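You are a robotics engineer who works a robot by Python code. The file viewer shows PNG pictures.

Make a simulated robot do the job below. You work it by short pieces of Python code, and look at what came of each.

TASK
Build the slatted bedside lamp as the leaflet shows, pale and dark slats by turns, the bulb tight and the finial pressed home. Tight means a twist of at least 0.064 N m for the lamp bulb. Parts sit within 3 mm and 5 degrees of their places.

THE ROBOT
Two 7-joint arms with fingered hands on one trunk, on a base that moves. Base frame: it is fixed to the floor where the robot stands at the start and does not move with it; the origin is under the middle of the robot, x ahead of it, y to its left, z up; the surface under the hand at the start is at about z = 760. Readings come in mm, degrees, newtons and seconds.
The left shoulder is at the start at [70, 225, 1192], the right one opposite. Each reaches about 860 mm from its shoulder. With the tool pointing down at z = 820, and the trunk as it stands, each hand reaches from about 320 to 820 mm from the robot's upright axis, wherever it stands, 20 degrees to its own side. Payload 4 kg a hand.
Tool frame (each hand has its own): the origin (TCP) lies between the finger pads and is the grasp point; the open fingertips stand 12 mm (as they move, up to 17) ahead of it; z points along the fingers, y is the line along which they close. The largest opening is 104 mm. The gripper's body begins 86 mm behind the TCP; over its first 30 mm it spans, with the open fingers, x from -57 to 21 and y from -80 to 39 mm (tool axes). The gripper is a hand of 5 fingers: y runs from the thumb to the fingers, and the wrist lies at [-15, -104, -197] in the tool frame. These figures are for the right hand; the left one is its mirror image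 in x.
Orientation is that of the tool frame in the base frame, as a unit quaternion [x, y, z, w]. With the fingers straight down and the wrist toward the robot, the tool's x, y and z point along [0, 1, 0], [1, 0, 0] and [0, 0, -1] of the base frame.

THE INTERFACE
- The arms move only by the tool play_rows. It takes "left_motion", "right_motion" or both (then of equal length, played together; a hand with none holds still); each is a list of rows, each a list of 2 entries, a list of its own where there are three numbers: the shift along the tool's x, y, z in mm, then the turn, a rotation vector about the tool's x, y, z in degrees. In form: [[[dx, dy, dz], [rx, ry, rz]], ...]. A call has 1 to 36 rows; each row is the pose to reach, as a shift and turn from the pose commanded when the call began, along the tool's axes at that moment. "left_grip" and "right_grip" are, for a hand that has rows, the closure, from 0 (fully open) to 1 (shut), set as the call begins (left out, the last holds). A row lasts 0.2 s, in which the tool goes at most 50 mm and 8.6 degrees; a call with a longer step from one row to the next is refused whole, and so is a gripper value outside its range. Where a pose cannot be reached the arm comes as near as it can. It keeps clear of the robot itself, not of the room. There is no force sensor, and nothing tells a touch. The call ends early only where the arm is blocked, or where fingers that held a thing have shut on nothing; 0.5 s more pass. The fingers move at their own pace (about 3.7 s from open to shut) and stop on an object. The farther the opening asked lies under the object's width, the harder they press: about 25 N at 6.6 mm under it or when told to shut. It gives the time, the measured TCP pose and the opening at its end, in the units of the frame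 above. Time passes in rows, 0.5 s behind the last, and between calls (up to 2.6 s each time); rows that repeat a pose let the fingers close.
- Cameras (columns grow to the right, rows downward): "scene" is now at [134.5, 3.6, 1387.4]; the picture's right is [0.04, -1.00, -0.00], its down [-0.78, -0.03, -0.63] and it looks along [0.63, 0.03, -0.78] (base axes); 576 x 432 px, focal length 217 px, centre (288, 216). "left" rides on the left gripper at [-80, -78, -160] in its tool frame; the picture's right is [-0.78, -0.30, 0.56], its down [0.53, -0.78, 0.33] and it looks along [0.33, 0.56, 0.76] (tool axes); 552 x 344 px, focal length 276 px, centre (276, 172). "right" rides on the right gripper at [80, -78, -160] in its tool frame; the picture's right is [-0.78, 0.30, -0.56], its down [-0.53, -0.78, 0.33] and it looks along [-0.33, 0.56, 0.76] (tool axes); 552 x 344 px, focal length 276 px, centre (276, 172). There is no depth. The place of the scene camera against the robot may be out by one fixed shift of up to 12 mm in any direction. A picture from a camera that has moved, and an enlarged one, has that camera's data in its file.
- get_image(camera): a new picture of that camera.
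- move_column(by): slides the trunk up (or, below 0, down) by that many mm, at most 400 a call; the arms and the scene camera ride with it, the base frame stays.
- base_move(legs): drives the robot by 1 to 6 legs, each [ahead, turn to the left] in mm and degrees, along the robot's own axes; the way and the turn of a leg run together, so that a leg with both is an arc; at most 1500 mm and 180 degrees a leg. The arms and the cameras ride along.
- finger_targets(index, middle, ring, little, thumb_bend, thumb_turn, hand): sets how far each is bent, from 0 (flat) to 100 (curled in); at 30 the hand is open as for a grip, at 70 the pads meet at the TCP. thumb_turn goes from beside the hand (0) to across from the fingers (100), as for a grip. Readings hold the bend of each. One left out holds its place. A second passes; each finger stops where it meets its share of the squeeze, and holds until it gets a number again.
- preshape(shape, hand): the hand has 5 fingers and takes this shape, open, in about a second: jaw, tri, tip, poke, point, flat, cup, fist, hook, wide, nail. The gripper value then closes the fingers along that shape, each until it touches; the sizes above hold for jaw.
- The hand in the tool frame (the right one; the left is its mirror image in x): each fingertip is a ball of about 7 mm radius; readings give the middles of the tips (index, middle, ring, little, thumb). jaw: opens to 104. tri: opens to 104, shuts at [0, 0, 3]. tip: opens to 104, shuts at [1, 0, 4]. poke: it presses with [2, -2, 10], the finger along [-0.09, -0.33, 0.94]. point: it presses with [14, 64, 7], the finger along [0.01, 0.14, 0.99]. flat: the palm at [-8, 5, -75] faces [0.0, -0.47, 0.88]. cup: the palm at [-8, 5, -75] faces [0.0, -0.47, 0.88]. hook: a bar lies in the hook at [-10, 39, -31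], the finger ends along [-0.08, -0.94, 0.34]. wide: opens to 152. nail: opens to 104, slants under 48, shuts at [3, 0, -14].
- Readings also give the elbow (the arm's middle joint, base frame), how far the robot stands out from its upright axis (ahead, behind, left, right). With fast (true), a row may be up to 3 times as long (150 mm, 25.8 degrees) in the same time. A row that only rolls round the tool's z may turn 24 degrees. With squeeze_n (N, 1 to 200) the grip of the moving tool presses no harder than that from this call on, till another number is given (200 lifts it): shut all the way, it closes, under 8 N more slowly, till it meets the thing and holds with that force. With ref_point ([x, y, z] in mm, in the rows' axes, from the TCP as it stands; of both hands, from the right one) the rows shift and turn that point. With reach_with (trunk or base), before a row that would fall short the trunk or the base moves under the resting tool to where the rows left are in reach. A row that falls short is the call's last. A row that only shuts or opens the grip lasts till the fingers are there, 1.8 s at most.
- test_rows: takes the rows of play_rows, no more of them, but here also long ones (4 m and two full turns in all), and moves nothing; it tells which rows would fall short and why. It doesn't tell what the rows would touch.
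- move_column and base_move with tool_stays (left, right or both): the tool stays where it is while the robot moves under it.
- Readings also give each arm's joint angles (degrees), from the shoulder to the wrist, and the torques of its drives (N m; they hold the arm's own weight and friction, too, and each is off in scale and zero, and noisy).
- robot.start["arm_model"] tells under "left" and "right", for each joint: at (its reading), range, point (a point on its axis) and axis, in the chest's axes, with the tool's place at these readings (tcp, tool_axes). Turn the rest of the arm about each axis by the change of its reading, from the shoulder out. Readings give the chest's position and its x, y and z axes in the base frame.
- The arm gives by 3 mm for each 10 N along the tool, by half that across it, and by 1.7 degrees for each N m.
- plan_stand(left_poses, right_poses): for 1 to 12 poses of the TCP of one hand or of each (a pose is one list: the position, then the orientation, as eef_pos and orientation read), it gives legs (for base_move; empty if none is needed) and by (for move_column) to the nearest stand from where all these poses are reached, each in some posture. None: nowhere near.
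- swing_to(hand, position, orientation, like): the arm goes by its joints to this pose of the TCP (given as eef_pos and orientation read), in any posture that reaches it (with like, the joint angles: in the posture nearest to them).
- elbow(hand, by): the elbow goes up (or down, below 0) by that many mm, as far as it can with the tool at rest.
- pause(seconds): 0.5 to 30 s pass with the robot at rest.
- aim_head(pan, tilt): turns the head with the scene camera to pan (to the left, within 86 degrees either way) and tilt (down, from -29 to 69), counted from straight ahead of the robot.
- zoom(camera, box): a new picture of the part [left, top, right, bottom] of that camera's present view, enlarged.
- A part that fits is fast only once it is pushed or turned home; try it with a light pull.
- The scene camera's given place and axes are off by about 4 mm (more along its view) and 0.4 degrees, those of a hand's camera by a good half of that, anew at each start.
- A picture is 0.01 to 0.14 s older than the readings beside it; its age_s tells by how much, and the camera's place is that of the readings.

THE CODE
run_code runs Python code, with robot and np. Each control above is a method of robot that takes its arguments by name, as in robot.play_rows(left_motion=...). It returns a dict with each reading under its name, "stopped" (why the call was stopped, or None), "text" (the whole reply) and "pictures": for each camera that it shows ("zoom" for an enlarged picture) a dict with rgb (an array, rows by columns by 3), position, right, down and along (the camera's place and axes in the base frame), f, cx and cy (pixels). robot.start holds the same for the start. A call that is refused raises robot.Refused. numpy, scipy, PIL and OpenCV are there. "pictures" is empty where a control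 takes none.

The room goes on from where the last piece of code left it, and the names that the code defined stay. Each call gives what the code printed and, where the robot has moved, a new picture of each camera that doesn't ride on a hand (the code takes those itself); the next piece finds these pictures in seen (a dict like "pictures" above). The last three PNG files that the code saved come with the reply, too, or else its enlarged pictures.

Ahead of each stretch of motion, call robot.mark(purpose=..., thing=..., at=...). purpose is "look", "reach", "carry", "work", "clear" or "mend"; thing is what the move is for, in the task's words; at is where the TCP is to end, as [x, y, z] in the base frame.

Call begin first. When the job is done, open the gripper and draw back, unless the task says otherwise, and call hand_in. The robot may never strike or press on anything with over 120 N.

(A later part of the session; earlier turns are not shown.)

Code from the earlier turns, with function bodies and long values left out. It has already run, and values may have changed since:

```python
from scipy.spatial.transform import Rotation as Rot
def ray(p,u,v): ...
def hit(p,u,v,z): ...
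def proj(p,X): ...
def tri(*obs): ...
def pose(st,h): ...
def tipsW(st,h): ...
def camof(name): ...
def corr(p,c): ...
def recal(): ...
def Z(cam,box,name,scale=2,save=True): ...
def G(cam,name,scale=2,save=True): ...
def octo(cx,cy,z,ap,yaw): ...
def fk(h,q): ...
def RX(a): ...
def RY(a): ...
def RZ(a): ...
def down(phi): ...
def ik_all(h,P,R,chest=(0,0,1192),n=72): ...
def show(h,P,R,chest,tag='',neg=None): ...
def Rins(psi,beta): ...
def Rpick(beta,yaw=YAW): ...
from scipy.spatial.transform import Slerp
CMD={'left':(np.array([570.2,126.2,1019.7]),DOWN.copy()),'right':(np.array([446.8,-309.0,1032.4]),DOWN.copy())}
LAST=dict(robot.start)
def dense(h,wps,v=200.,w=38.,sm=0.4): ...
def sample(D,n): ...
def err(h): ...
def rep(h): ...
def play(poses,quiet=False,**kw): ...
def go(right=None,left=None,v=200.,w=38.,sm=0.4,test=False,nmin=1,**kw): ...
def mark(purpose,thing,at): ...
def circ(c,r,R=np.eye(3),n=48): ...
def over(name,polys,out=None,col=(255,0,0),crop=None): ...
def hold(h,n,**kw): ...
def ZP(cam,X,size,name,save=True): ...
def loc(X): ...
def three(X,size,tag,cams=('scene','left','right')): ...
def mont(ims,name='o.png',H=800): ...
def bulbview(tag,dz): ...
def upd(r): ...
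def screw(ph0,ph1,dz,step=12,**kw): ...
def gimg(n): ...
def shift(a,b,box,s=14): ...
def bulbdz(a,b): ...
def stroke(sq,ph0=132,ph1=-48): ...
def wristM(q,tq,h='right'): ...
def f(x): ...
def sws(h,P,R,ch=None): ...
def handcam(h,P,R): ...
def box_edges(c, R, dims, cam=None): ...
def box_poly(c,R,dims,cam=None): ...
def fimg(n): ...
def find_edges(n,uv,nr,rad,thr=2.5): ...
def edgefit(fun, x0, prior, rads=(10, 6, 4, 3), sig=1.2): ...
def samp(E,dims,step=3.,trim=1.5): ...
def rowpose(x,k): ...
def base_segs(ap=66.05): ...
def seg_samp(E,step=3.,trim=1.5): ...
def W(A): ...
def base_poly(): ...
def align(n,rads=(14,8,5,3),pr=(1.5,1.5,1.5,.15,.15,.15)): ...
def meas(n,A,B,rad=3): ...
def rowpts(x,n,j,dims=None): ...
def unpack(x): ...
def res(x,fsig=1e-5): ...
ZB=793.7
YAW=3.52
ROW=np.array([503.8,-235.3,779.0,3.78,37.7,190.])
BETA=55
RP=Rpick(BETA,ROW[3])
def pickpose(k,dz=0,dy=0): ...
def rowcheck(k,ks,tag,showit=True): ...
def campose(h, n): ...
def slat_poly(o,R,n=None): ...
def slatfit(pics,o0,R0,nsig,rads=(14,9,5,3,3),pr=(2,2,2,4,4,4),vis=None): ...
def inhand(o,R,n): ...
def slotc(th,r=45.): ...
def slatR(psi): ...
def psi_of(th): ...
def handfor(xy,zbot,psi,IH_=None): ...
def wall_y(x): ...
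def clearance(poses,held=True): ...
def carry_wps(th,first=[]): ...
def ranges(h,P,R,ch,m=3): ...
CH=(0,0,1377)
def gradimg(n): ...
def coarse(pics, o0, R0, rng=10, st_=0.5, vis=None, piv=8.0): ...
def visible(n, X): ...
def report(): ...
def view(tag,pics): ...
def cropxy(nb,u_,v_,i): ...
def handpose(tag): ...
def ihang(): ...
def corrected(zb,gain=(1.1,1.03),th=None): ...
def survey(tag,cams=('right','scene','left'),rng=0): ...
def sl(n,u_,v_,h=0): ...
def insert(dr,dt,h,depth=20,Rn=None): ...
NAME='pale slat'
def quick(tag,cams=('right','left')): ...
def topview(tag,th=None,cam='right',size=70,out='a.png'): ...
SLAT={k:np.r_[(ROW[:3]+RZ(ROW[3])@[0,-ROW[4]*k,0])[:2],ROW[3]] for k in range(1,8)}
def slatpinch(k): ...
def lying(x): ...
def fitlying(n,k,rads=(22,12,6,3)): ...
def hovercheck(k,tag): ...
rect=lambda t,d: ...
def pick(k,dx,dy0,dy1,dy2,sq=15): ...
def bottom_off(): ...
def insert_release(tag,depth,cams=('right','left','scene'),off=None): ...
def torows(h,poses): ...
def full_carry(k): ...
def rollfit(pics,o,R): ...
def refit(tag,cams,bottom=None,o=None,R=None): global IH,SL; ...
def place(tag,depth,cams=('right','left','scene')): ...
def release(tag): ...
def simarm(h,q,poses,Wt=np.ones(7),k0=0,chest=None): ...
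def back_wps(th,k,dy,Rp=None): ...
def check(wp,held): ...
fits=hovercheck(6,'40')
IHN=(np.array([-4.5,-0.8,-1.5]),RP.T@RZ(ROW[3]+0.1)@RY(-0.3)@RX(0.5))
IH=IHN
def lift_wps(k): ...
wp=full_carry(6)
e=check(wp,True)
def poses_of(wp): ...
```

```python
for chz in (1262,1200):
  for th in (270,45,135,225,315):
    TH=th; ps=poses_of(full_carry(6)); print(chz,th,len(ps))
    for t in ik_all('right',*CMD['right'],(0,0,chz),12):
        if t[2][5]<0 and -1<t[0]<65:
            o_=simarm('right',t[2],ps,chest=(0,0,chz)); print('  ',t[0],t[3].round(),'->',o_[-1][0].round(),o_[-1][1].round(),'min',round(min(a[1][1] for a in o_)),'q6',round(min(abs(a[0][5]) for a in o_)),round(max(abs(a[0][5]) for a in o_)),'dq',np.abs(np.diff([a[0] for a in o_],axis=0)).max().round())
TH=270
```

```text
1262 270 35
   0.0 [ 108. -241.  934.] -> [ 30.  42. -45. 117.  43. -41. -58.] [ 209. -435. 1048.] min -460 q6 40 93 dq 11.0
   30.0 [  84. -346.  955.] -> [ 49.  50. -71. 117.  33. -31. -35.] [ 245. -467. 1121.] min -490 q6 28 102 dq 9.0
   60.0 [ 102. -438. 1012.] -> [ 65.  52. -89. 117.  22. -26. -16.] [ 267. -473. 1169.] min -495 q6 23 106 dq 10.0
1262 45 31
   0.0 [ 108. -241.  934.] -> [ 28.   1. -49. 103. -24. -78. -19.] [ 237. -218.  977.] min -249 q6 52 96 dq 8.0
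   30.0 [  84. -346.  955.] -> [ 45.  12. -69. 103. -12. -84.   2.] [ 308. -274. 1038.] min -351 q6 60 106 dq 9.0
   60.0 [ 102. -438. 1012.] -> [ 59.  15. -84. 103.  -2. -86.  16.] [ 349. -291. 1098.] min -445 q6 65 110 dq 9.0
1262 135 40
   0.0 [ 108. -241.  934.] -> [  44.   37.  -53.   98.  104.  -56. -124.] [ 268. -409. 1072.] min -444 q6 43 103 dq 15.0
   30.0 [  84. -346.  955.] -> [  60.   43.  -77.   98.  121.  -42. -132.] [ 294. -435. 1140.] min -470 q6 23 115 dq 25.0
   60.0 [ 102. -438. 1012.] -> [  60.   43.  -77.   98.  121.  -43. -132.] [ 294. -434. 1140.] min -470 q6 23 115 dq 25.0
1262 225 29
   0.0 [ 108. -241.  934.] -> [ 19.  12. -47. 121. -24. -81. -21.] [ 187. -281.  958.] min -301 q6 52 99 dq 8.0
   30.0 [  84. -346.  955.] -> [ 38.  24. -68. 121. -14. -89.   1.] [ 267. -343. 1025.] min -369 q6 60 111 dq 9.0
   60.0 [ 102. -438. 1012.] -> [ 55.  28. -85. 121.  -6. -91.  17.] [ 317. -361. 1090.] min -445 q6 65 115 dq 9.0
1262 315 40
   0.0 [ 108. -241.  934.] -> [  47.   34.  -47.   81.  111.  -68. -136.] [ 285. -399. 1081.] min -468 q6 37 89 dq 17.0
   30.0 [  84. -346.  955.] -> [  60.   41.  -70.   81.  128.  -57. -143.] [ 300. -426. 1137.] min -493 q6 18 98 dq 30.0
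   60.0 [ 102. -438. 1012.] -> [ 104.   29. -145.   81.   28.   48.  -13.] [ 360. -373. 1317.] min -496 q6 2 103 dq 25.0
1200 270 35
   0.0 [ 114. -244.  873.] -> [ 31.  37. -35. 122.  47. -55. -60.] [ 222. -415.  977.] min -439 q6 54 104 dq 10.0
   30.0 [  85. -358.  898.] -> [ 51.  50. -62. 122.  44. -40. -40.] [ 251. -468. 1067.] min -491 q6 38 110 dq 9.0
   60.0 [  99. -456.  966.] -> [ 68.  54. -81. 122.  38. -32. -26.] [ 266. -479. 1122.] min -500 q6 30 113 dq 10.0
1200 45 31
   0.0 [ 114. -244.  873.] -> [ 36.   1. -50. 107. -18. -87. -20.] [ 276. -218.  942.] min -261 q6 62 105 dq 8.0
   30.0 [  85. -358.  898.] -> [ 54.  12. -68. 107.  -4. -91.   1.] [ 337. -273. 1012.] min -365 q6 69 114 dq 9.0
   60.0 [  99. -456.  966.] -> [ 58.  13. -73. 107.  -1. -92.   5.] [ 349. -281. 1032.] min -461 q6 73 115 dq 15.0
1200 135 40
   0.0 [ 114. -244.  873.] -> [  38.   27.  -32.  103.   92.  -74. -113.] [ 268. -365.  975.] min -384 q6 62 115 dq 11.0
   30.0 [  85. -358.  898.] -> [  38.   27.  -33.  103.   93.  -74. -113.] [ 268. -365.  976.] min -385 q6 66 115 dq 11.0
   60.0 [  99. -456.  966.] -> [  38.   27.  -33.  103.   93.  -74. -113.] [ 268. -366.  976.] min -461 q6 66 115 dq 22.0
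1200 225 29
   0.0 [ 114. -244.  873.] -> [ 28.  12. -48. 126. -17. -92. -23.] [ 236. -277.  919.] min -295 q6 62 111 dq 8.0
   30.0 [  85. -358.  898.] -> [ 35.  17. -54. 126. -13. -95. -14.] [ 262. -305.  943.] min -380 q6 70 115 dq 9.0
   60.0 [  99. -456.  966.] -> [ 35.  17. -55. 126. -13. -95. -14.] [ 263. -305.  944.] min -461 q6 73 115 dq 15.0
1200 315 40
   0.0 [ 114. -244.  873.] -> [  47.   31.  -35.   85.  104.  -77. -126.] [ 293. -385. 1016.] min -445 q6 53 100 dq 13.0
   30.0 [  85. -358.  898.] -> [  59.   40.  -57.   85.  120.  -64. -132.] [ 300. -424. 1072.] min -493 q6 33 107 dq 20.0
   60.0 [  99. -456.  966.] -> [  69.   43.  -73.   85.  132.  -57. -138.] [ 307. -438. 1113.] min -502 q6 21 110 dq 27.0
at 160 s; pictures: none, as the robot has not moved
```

```python
def carry_wps(th,first=[]):
    psi=psi_of(th); w=list(first)
    if th==135: w+=[handfor([490,-165],832,-82),handfor(slotc(200,100),835,-55),handfor(slotc(160,100),836,-25),handfor(slotc(137,92),830,psi-22),handfor(slotc(135,72),818,psi)]
    elif th==225: w+=[handfor([500,-185],830,-70),handfor(slotc(226,85),815,psi)]
    elif th==270: w+=[handfor([545,-185],834,-82),handfor(slotc(272,72),822,-50),handfor(slotc(270,54),812,psi)]
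    elif th==315: w+=[handfor([590,-185],836,-80),handfor(slotc(313,95),834,-40),handfor(slotc(315,74),820,psi)]
    elif th==45: w+=[handfor([580,-185],838,-75),handfor(slotc(335,100),840,-65),handfor(slotc(20,100),838,-50),handfor(slotc(45,80),822,psi)]
    w.append(None); w.append(None); return w
def lift_wps(k):
    p,Rh=CMD['right']
    if k>=5: return [(p+[0,3,32],None,150),(p+[8,90,75],RY(7)@Rh)]
    return [(p+[0,0,45],None,150),(p+[0,6,95],RY(12)@Rh)]
wp=full_carry(6); e=check(wp,True)
if e>-456:
    mark('carry',NAME,wp[-1][0]); go(right=wp); print(LAST['right_fingertips']); survey('41',('right','left','scene'),6)
```

```text
34 every row is in reach
right fingertips at the last pose, as now bent (base frame): [[552.0, -70.0, 984.0], [513.0, -91.0, 1023.0], [516.0, -94.0, 1041.0], [516.0, -94.0, 1054.0], [553.0, -101.0, 985.0]]
{'lamp': (16, 33), 'base': (6, 33), 'finial': (25, 17), 'cupA': (100, 13), 'cupB': (134, 33), 'holder': (49, 13), 'slat180': (32, 33), 'slat0': (37, 33), 'slat90': (54, 33), 'wall': (35, 0), 'leaf': (59, 0), 'rack': (17, 33)}
end [  65.   45. -108.  103.  -28.  -20.   32.] [ 291. -444. 1266.] elbow min -448 min |q6| 20 q7 max 156
right t 167.0 pos [549.9, -84.7, 986.3] err [0.19 0.95 1.15] [ 0.28  0.13 -0.07] w 16.7 
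  q [64.9, 45.0, -107.6, 103.8, -27.6, -19.8, 32.2] elbow [289.5, -443.5, 1268.9] chest 1375.7 out 520.0 
  tq [14.1, 2.36, 6.14, 1.89, -0.52, -0.15, 0.14]
[[3.3, 15.3, 3.9], [-9.1, -2.4, -58.6], [-25.1, -4.9, -65.8], [-36.7, -4.4, -69.7], [1.8, -16.0, 3.3]]
r41b [ 0.93  0.72  0.44  0.   -0.04  0.01] [84, 87]
l41b [ 1.26  0.34  0.28 -0.07  0.    0.04] [151, 153]
s41b [-0.44  0.01  0.75 -0.02  0.01 -0.  ] [145, 152]
coarse [ 0.  -2.5  3. ] 149
fit [ 1.03 -0.94  2.2  -0.    0.98  0.53] sd [0.17 0.17 0.17 0.01 0.04 0.04] n ['l', 'r', 's'] [-0.08  0.06 -0.09  0.11  0.28  0.02 -0.05 -0.33  0.05] [269, 307]
roll [-0.66 -0.07  0.39] [60, 60]
fit [ 0.08  0.    0.42 -0.    0.18  0.  ] sd [0.17 0.16 0.16 0.01 0.04 0.03] n ['l', 'r', 's'] [ 0.22  0.05 -0.1  -0.04  0.31  0.16 -0.18 -0.36 -0.06] [422, 475]
top (rad,tan,z) [ -1.64  -1.3  196.95] bottom [ 8.98 -6.25  7.31] rot [-1.51 -3.2   0.67] ih [-2.31  0.52 -2.79]
droop,yaw,roll [-1.67  3.61 -0.16]
at 167 s; pictures: scene, a.png, b.png
```

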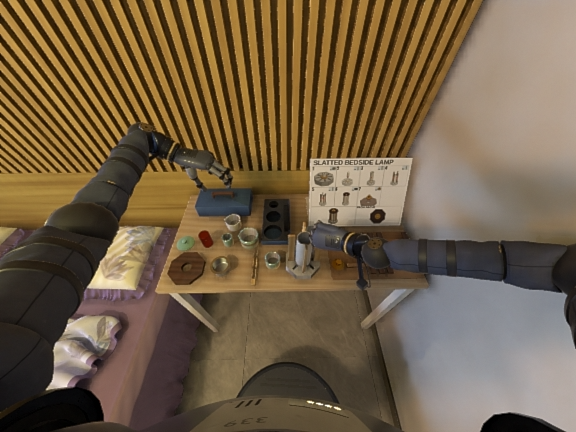

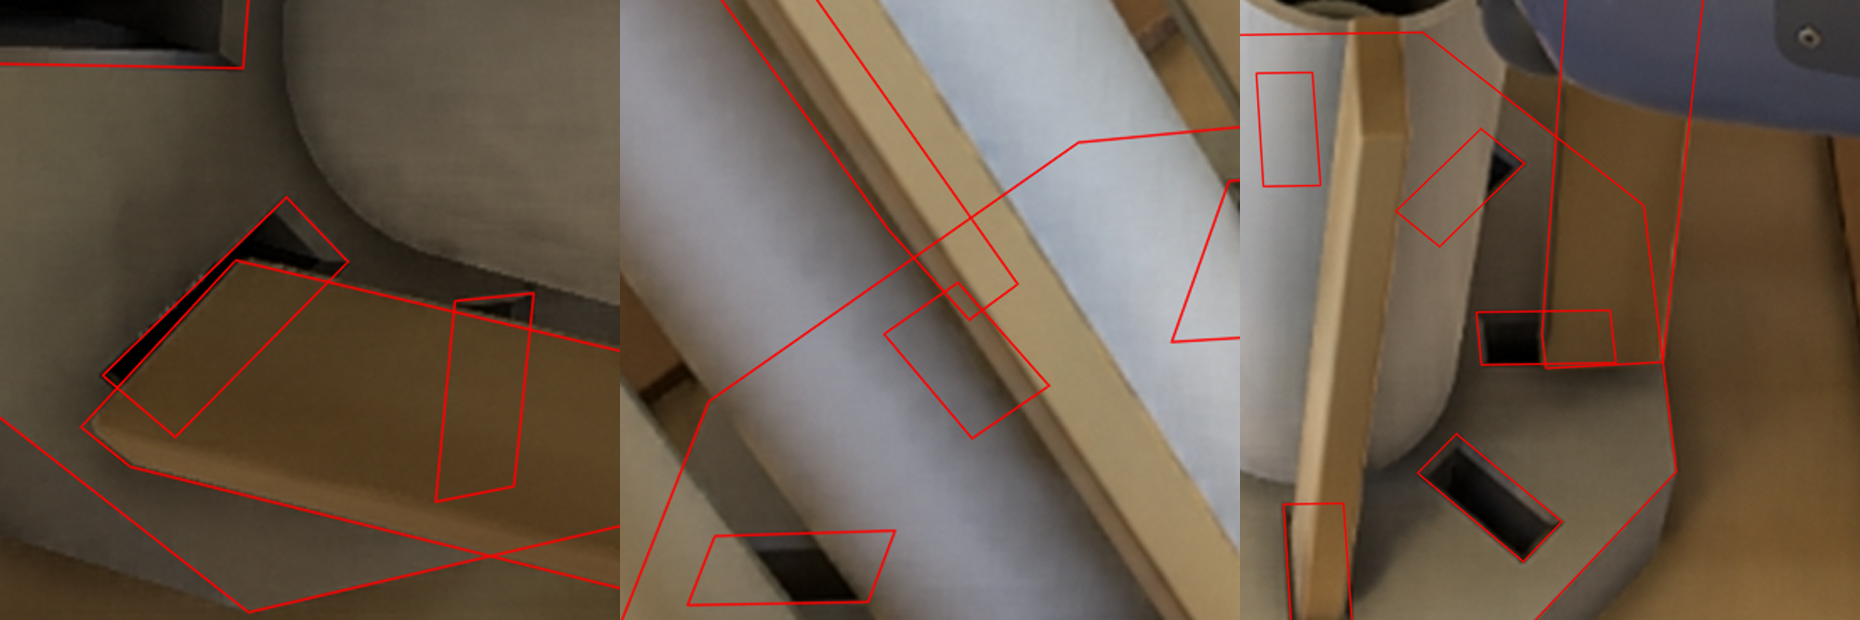

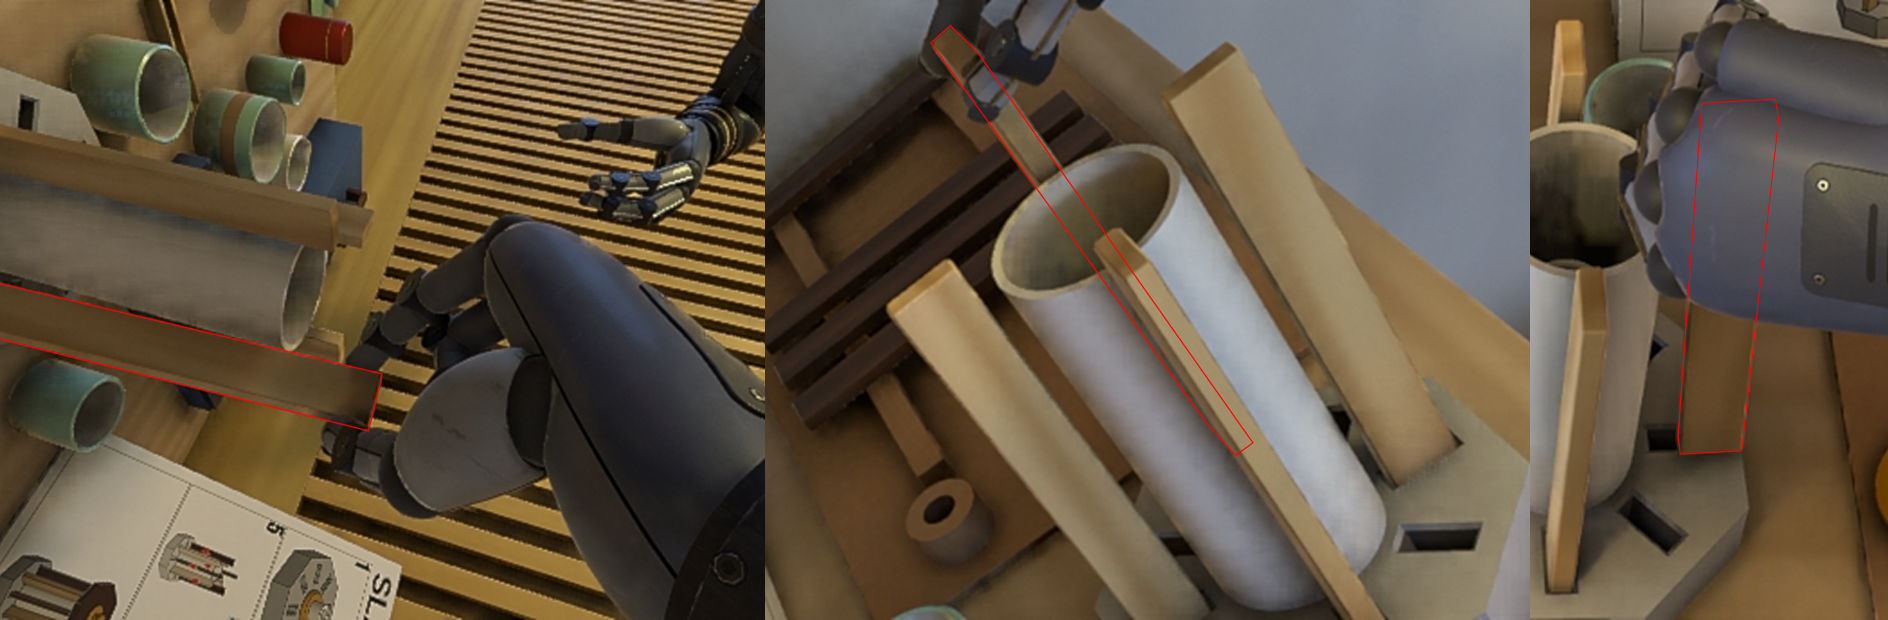

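```python
def plumb(tag,cams=('right','left','scene'),zb=3):
    P,Rh=corrected(zb); mark('carry',NAME,P)
    go(right=[(P,Rh)],v=30,w=10); print(LAST['right_fingertips']); survey(tag,cams,0)
plumb('42')
```

```text
right t 168.2 pos [551.5, -87.0, 982.4] err [ 0.28 -0.11  1.27] [-0.28  0.09  0.24] w 16.9 
  q [57.4, 46.3, -100.1, 102.2, -35.6, -17.4, 35.7] elbow [272.4, -449.4, 1244.4] chest 1375.7 out 521.0 
  tq [13.76, 4.0, 6.19, 2.44, -0.51, -0.14, 0.19]
[[3.3, 15.3, 3.9], [-9.1, -2.4, -58.6], [-25.1, -4.9, -65.8], [-36.7, -4.4, -69.7], [3.3, -16.2, 3.5]]
r42b [ 0.23  1.   -1.4  -0.01 -0.03 -0.01] [84, 86]
l42b [ 1.23  0.03  0.12 -0.09  0.    0.06] [153, 154]
s42b [-0.51  0.34  1.06 -0.01  0.02 -0.04] [156, 163]
fit [ 0.9  -0.37  0.11  0.   -0.3  -1.05] sd [0.17 0.17 0.16 0.01 0.04 0.04] n ['l', 'r', 's'] [-0.05  0.13 -0.26  0.08  0.84  0.17 -0.03 -0.96  0.08] [248, 295]
roll [ 0.1  -0.33  0.25] [60, 60]
fit [ 0.14 -0.44  0.09 -0.    0.11 -0.15] sd [0.17 0.16 0.15 0.01 0.04 0.03] n ['l', 'r', 's'] [ 0.01  0.05 -0.12  0.12  0.3   0.22 -0.14 -0.35 -0.1 ] [418, 502]
top (rad,tan,z) [  1.62  -1.46 191.63] bottom [-0.67 -1.55  1.65] rot [-0.03  0.69  0.12] ih [-1.29  1.27 -2.36]
droop,yaw,roll [-1.86  2.42 -0.05]
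at 168 s; pictures: scene, a.png, b.png
```

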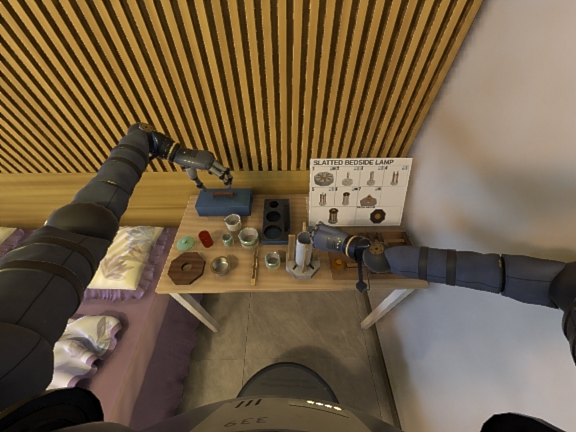

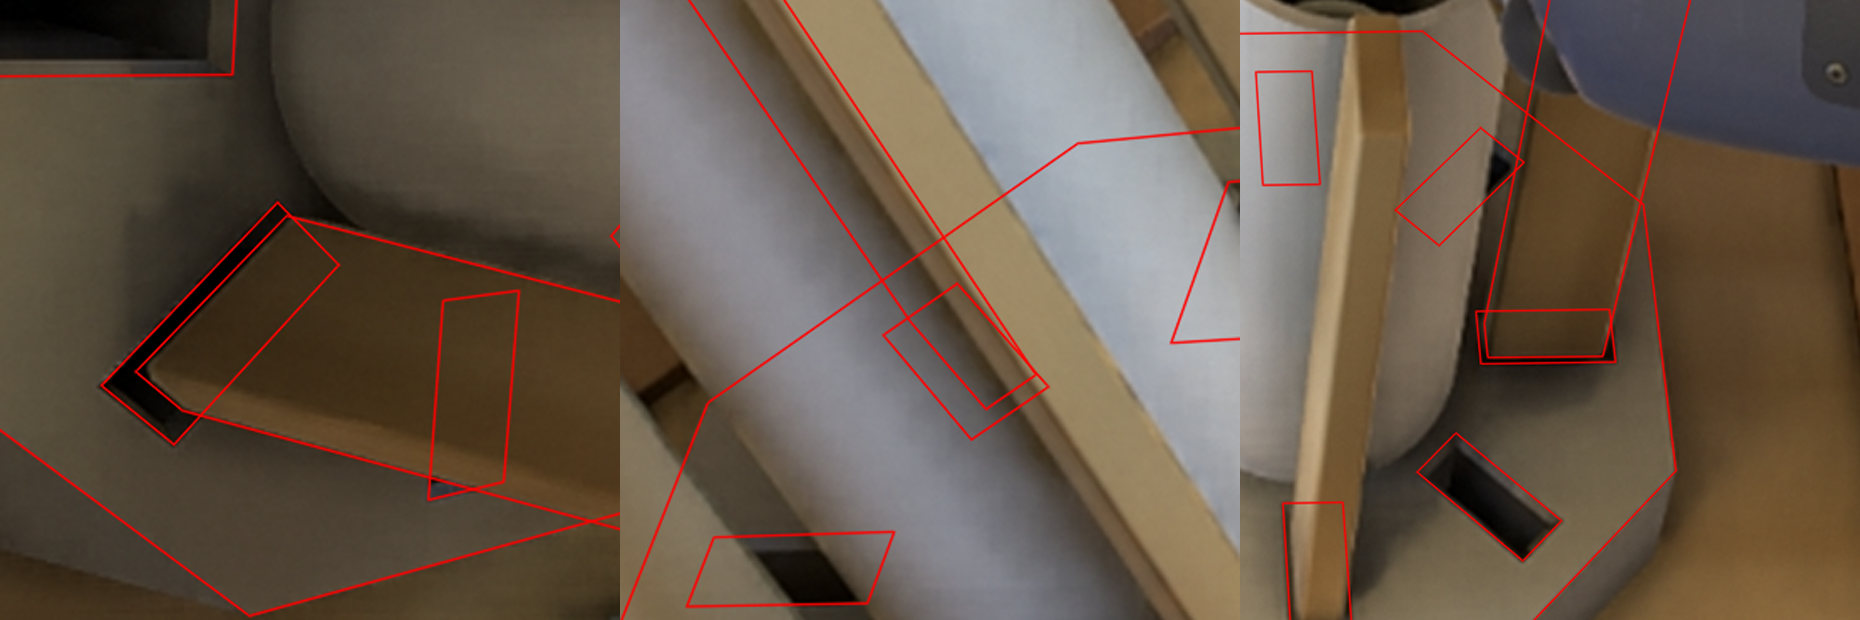

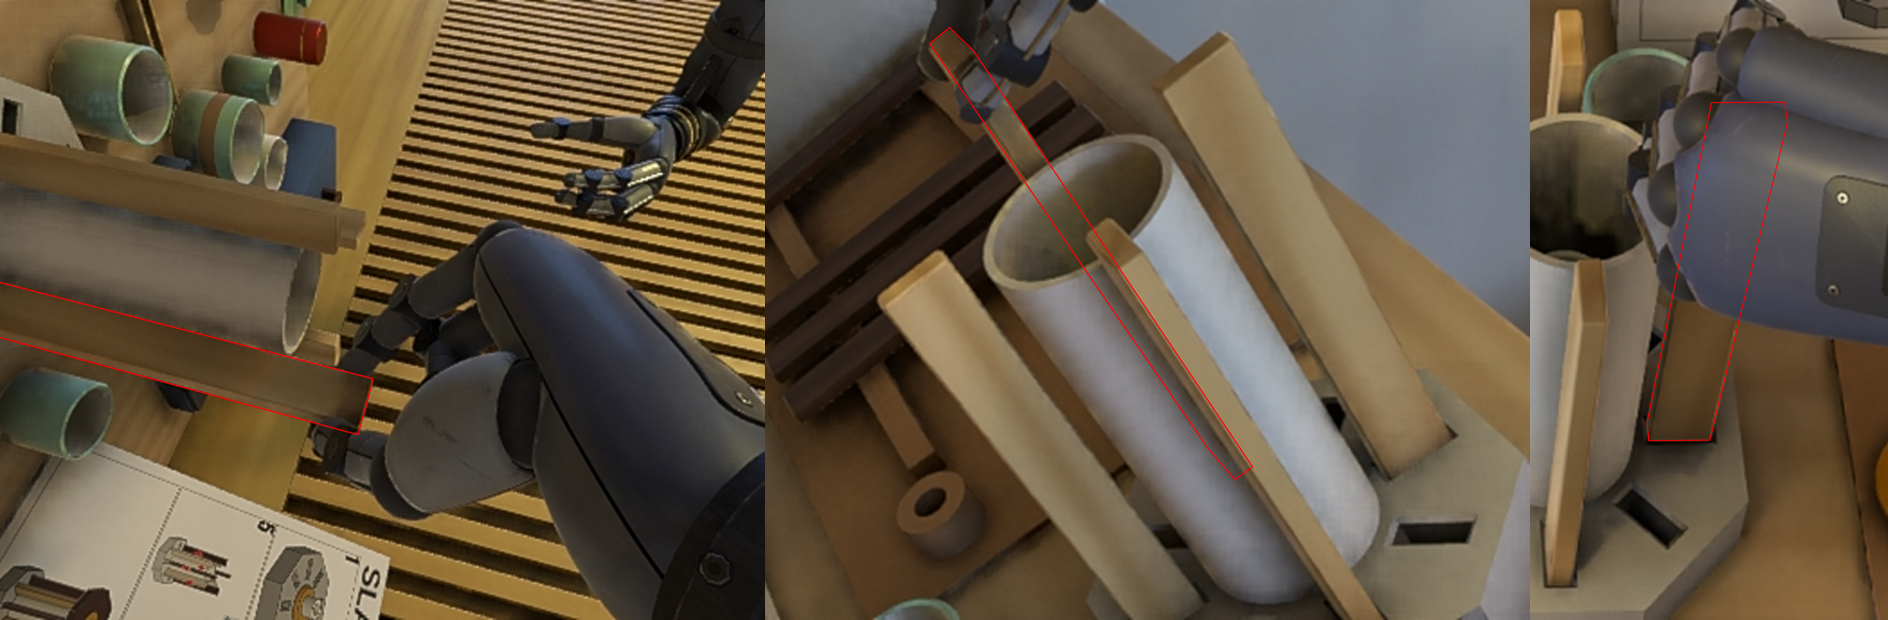

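```python
def insert(dr,dt,h,depth=20,Rn=None):
    p,Rh=CMD['right']; d=RZ(TH+YAW)@[-dr,-dt,0]; P=p+d+[0,0,-h-depth]
    mark('carry',NAME,P)
    go(right=[(p+d+[0,0,-max(0,h-2.5)],Rn,8),(p+d+[0,0,-h-4],None,18),(P,None,35)],sm=0.2); print(LAST['right_fingertips'])
def insert_release(tag,depth,cams=('right','left','scene'),off=None):
    b=bottom_off() if off is None else off; insert(b[0],b[1],b[2],depth)
    survey(tag,cams); b=bottom_off()
    if abs(b[0])<2 and abs(b[1])<2.5 and abs(b[2]+depth)<3: release(tag)
    else: print('NOT RELEASED')
insert_release('43',18,off=[-0.5,-1.3,1.9])
```

```text
right t 169.9 pos [551.7, -87.1, 964.1] err [-0.84  0.21  2.87] [-0.22 -0.07  0.14] w 17.8 
  q [53.0, 45.1, -96.5, 98.9, -39.6, -15.6, 36.9] elbow [266.3, -445.1, 1226.6] chest 1376.0 out 515.0 
  tq [12.3, 3.46, 4.39, 2.24, -0.16, -0.03, 0.2]
[[4.2, 14.3, 4.0], [-9.1, -2.4, -58.6], [-25.1, -4.9, -65.8], [-36.7, -4.4, -69.7], [3.9, -16.3, 3.3]]
r43b [ 0.71 -0.34  0.42 -0.04 -0.15 -0.03] [117, 118]
l43b [ 1.84 -0.63  0.38  0.    0.09  0.03] [151, 154]
s43b [-0.57  0.11  1.03 -0.01  0.03 -0.01] [159, 166]
fit [ 1.24  2.74 -0.54  0.   -0.28 -2.14] sd [0.19 0.17 0.17 0.01 0.1  0.05] n ['l', 'r', 's'] [-0.21 -0.03  0.06  0.13 -0.27 -0.09  0.09  0.27  0.02] [192, 227]
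fit [-0.07  0.42  0.17  0.    0.13 -0.16] sd [0.18 0.16 0.16 0.01 0.07 0.03] n ['l', 'r', 's'] [-0.09 -0.02  0.04 -0.08 -0.16 -0.12  0.17  0.18  0.08] [297, 335]
top (rad,tan,z) [  2.85  -0.14 171.75] bottom [ -7.02  -0.47 -18.  ] rot [-0.1   2.98  0.07] ih [-0.61 -1.94 -1.47]
droop,yaw,roll [-2.01  0.11 -0.04]
NOT RELEASED
at 170 s; pictures: scene, a.png, b.png
```

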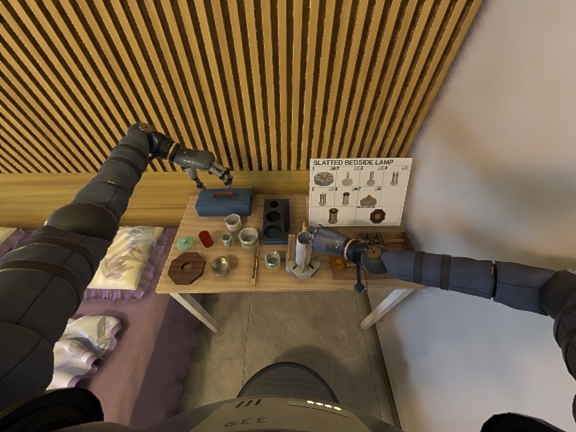

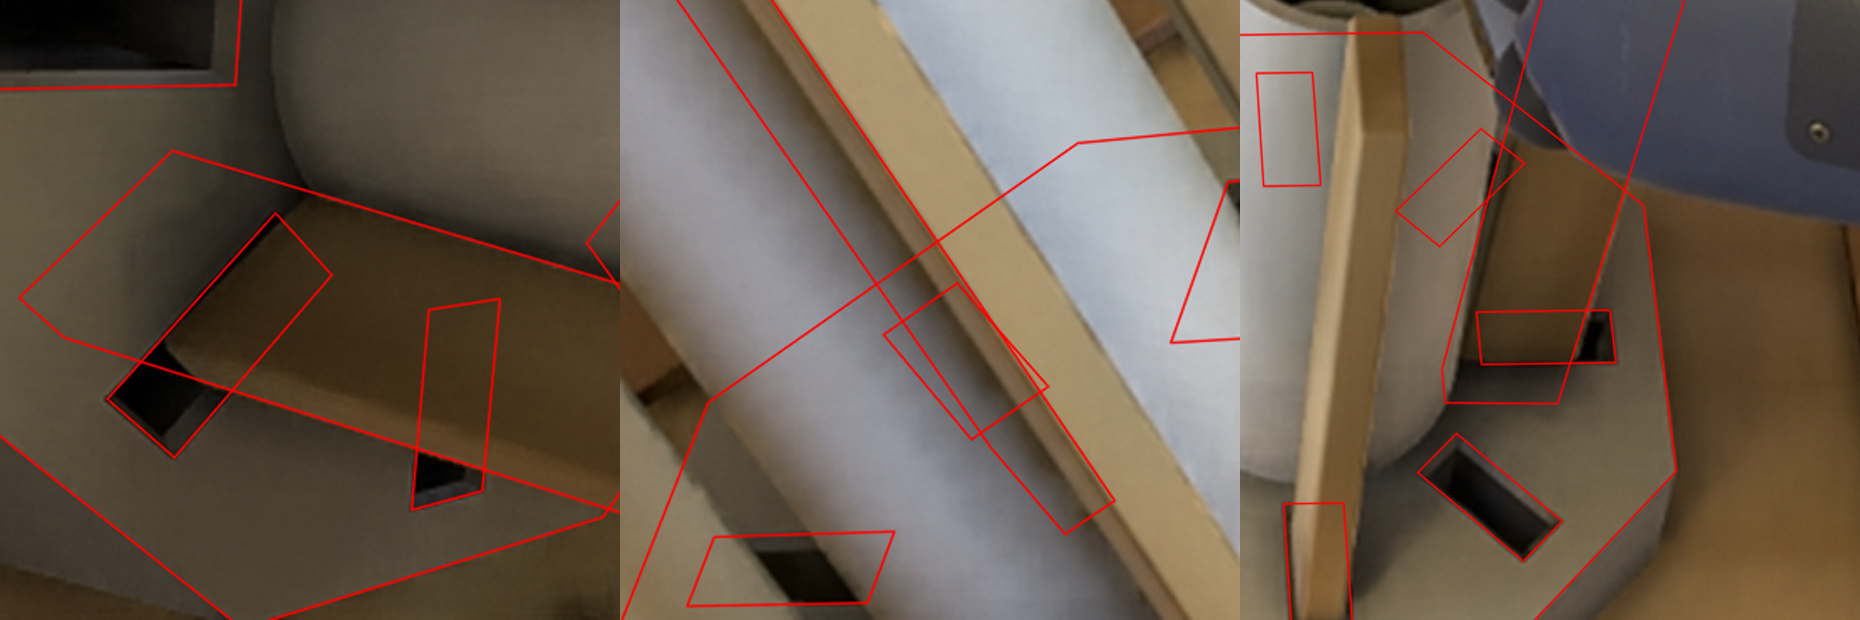

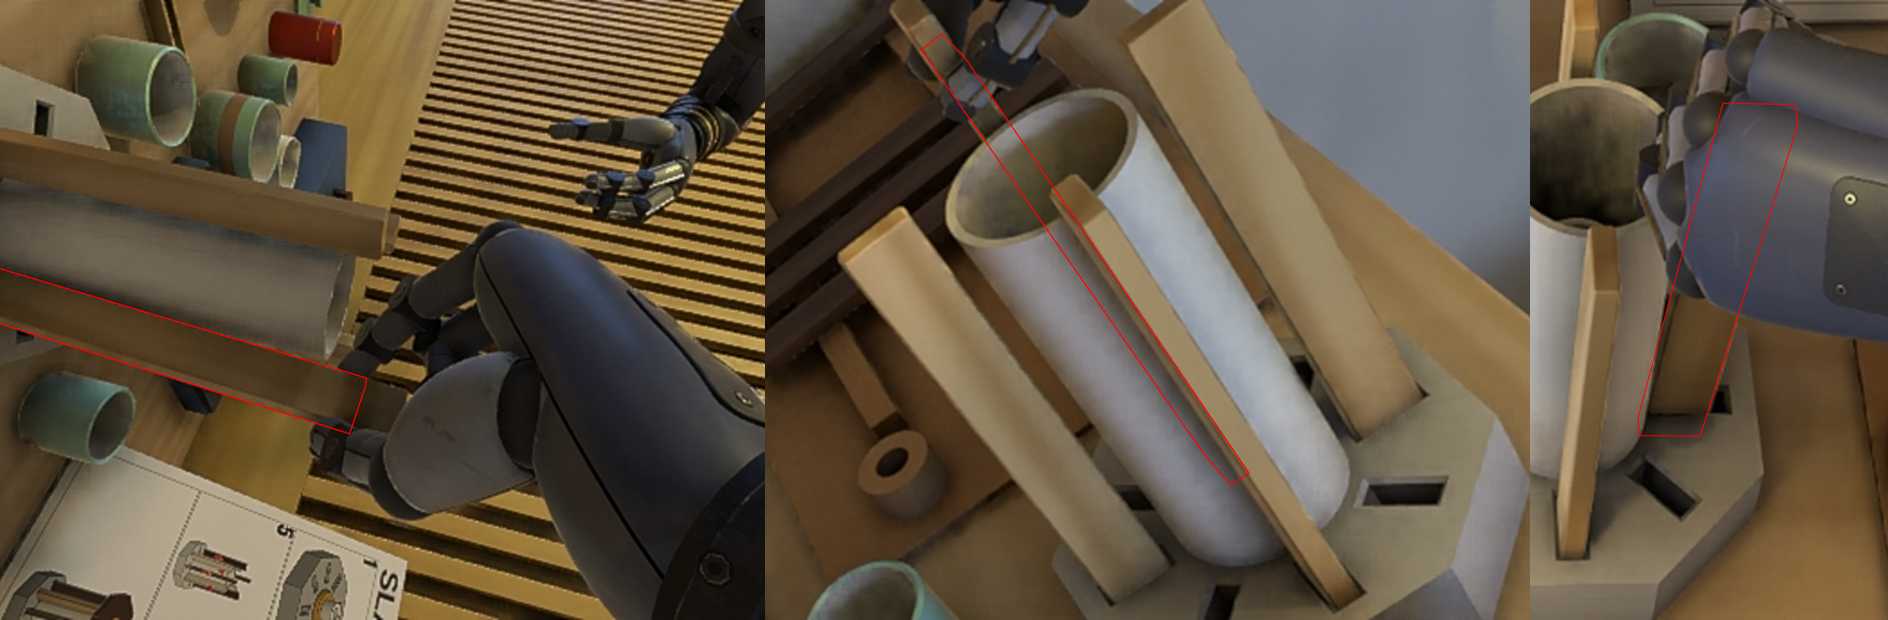

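```python
o,R=SL; SL=(o-R[:,0]*18,R); IH=(IH[0]-IH[1][:,0]*18,IH[1])
def corrected(zb,gain=(1.1,1.03)):
    o,R=SL; F=RZ(TH+YAW); rv=Rot.from_matrix(slatR(psi_of(TH))@R.T).as_rotvec()@F
    D=Rot.from_rotvec(F@(rv*[gain[0],gain[1],1])).as_matrix(); g=(np.array([1.5,0,3.5])-IH[0])@IH[1][:,0]
    piv=o+g*R[:,0]; tgt=np.r_[slotc(TH),ZB+zb+190-g]
    p,Rh=CMD['right']; return tgt+D@(p-piv),D@Rh
P,Rh=corrected(5.5,gain=(1,0.7)); mark('mend',NAME,P)
go(right=[(CMD['right'][0]+[0,0,5],None),(P,Rh)],v=20,w=8); print(LAST['right_fingertips'])
survey('44',rng=4)
```

```text
right t 171.1 pos [552.8, -83.4, 967.9] err [0.26 1.28 0.96] [-0.14  0.01  0.04] w 17.7 
  q [57.1, 44.3, -101.1, 100.2, -34.9, -18.6, 33.8] elbow [282.2, -440.5, 1234.8] chest 1376.4 out 514.0 
  tq [14.69, 3.19, 5.53, 2.81, -0.35, -0.14, 0.14]
[[4.2, 14.3, 4.0], [-9.1, -2.4, -58.6], [-25.1, -4.9, -65.8], [-36.7, -4.4, -69.7], [4.9, -18.0, 2.9]]
r44b [ 0.39 -0.1   0.95  0.01 -0.06  0.04] [119, 121]
s44b [-0.52  0.27  1.03 -0.01  0.01 -0.05] [155, 166]
l44b [ 1.02 -0.33 -0.32 -0.09 -0.04 -0.1 ] [151, 154]
coarse [ 0.  -1.  -0.5] 157
fit [ 1.95  0.27  0.75  0.    0.27 -0.13] sd [0.18 0.18 0.19 0.01 0.07 0.05] n ['l', 'r', 's'] [-0.17 -0.08  0.18  0.29 -0.19 -0.13 -0.13  0.27 -0.07] [228, 257]
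roll [ 2.69 -0.21  0.45] [60, 60]
fit [ 0.14  0.18  0.51 -0.    0.24 -0.09] sd [0.17 0.16 0.16 0.01 0.04 0.03] n ['l', 'r', 's'] [ 0.11 -0.09  0.18  0.18 -0.19  0.01 -0.29  0.27 -0.19] [376, 397]
top (rad,tan,z) [ -0.28   0.54 191.39] bottom [-6.26 -1.15  1.49] rot [-0.55  1.79 -2.64] ih [-13.34  -2.39 -11.11]
droop,yaw,roll [-2.5  -0.6   2.65]
at 171 s; pictures: scene, a.png, b.png
```

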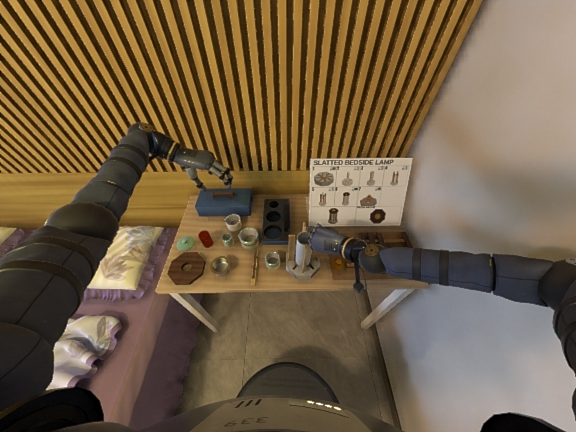

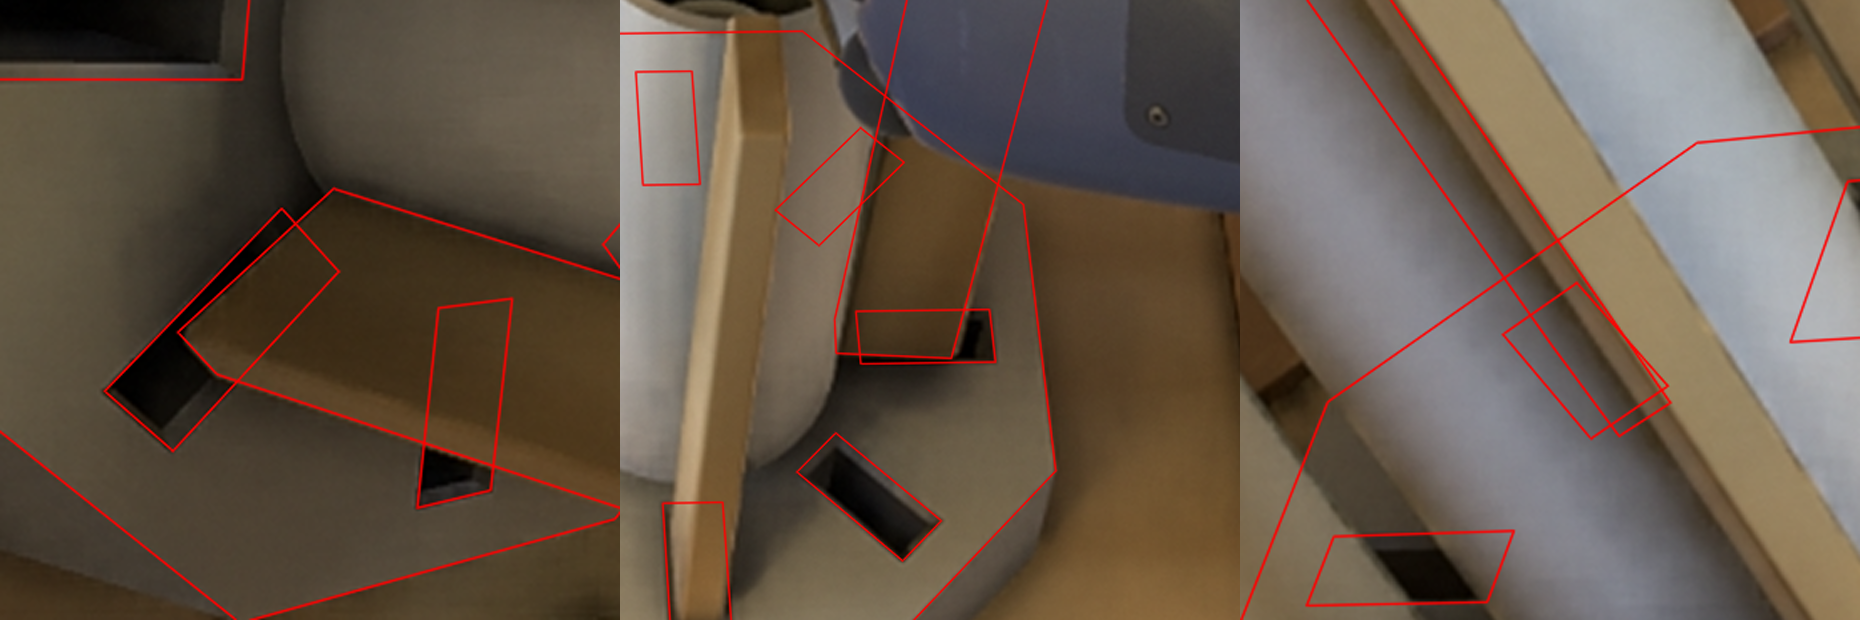

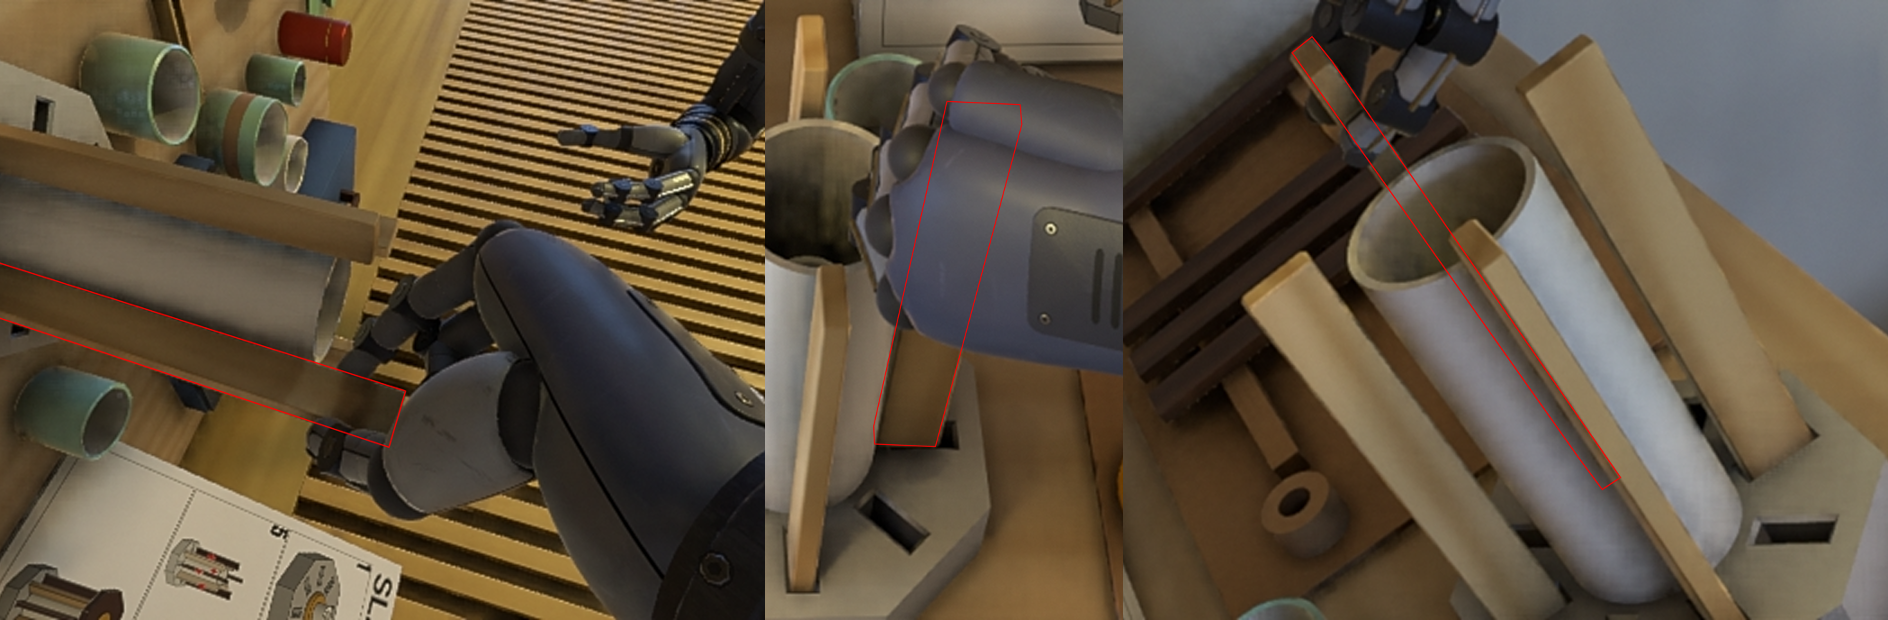

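```python
P,Rh=corrected(2,gain=(1,1.05)); mark('mend',NAME,P)
go(right=[(P,Rh)],v=20,w=10,sm=0.2); print(LAST['right_fingertips'])
survey('45',rng=3)
```

```text
right t 172.0 pos [554.0, -84.7, 970.9] err [1.8  0.8  3.35] [-0.01  0.12  0.1 ] w 16.3 
  q [59.0, 44.5, -102.8, 100.0, -34.5, -16.5, 32.3] elbow [281.3, -445.8, 1243.9] chest 1376.5 out 516.0 
  tq [14.77, 2.91, 5.61, 2.65, -0.33, -0.17, 0.14]
[[0.2, 14.4, 3.7], [-9.1, -2.4, -58.6], [-25.1, -4.9, -65.8], [-36.7, -4.4, -69.7], [3.7, -16.7, 3.0]]
r45b [ 0.67  0.61 -0.    0.05 -0.11  0.01] [120, 123]
s45b [-0.19 -0.11  0.56 -0.03 -0.01 -0.03] [157, 167]
l45b [ 0.78 -0.42 -0.33 -0.1  -0.02 -0.09] [152, 153]
coarse [ 0.  0. -3.] 165
fit [ 0.49 -0.43 -1.28  0.   -0.27  0.26] sd [0.18 0.18 0.16 0.01 0.04 0.05] n ['l', 'r', 's'] [-0.14 -0.15  0.3   0.43 -0.03 -0.14 -0.28  0.18 -0.17] [228, 249]
roll [ 0.78 -0.41  0.56] [58, 58]
fit [-0.24 -0.2   0.05  0.   -0.01  0.05] sd [0.18 0.16 0.15 0.01 0.04 0.03] n ['l', 'r', 's'] [-0.12 -0.11  0.21  0.43 -0.11 -0.   -0.3   0.23 -0.21] [342, 372]
top (rad,tan,z) [  1.3    2.43 194.6 ] bottom [-7.45  1.21  4.8 ] rot [-0.39  2.64 -0.88] ih [-13.82  -2.22  -9.94]
droop,yaw,roll [-2.66 -3.3   3.42]
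at 172 s; pictures: scene, a.png, b.png
```

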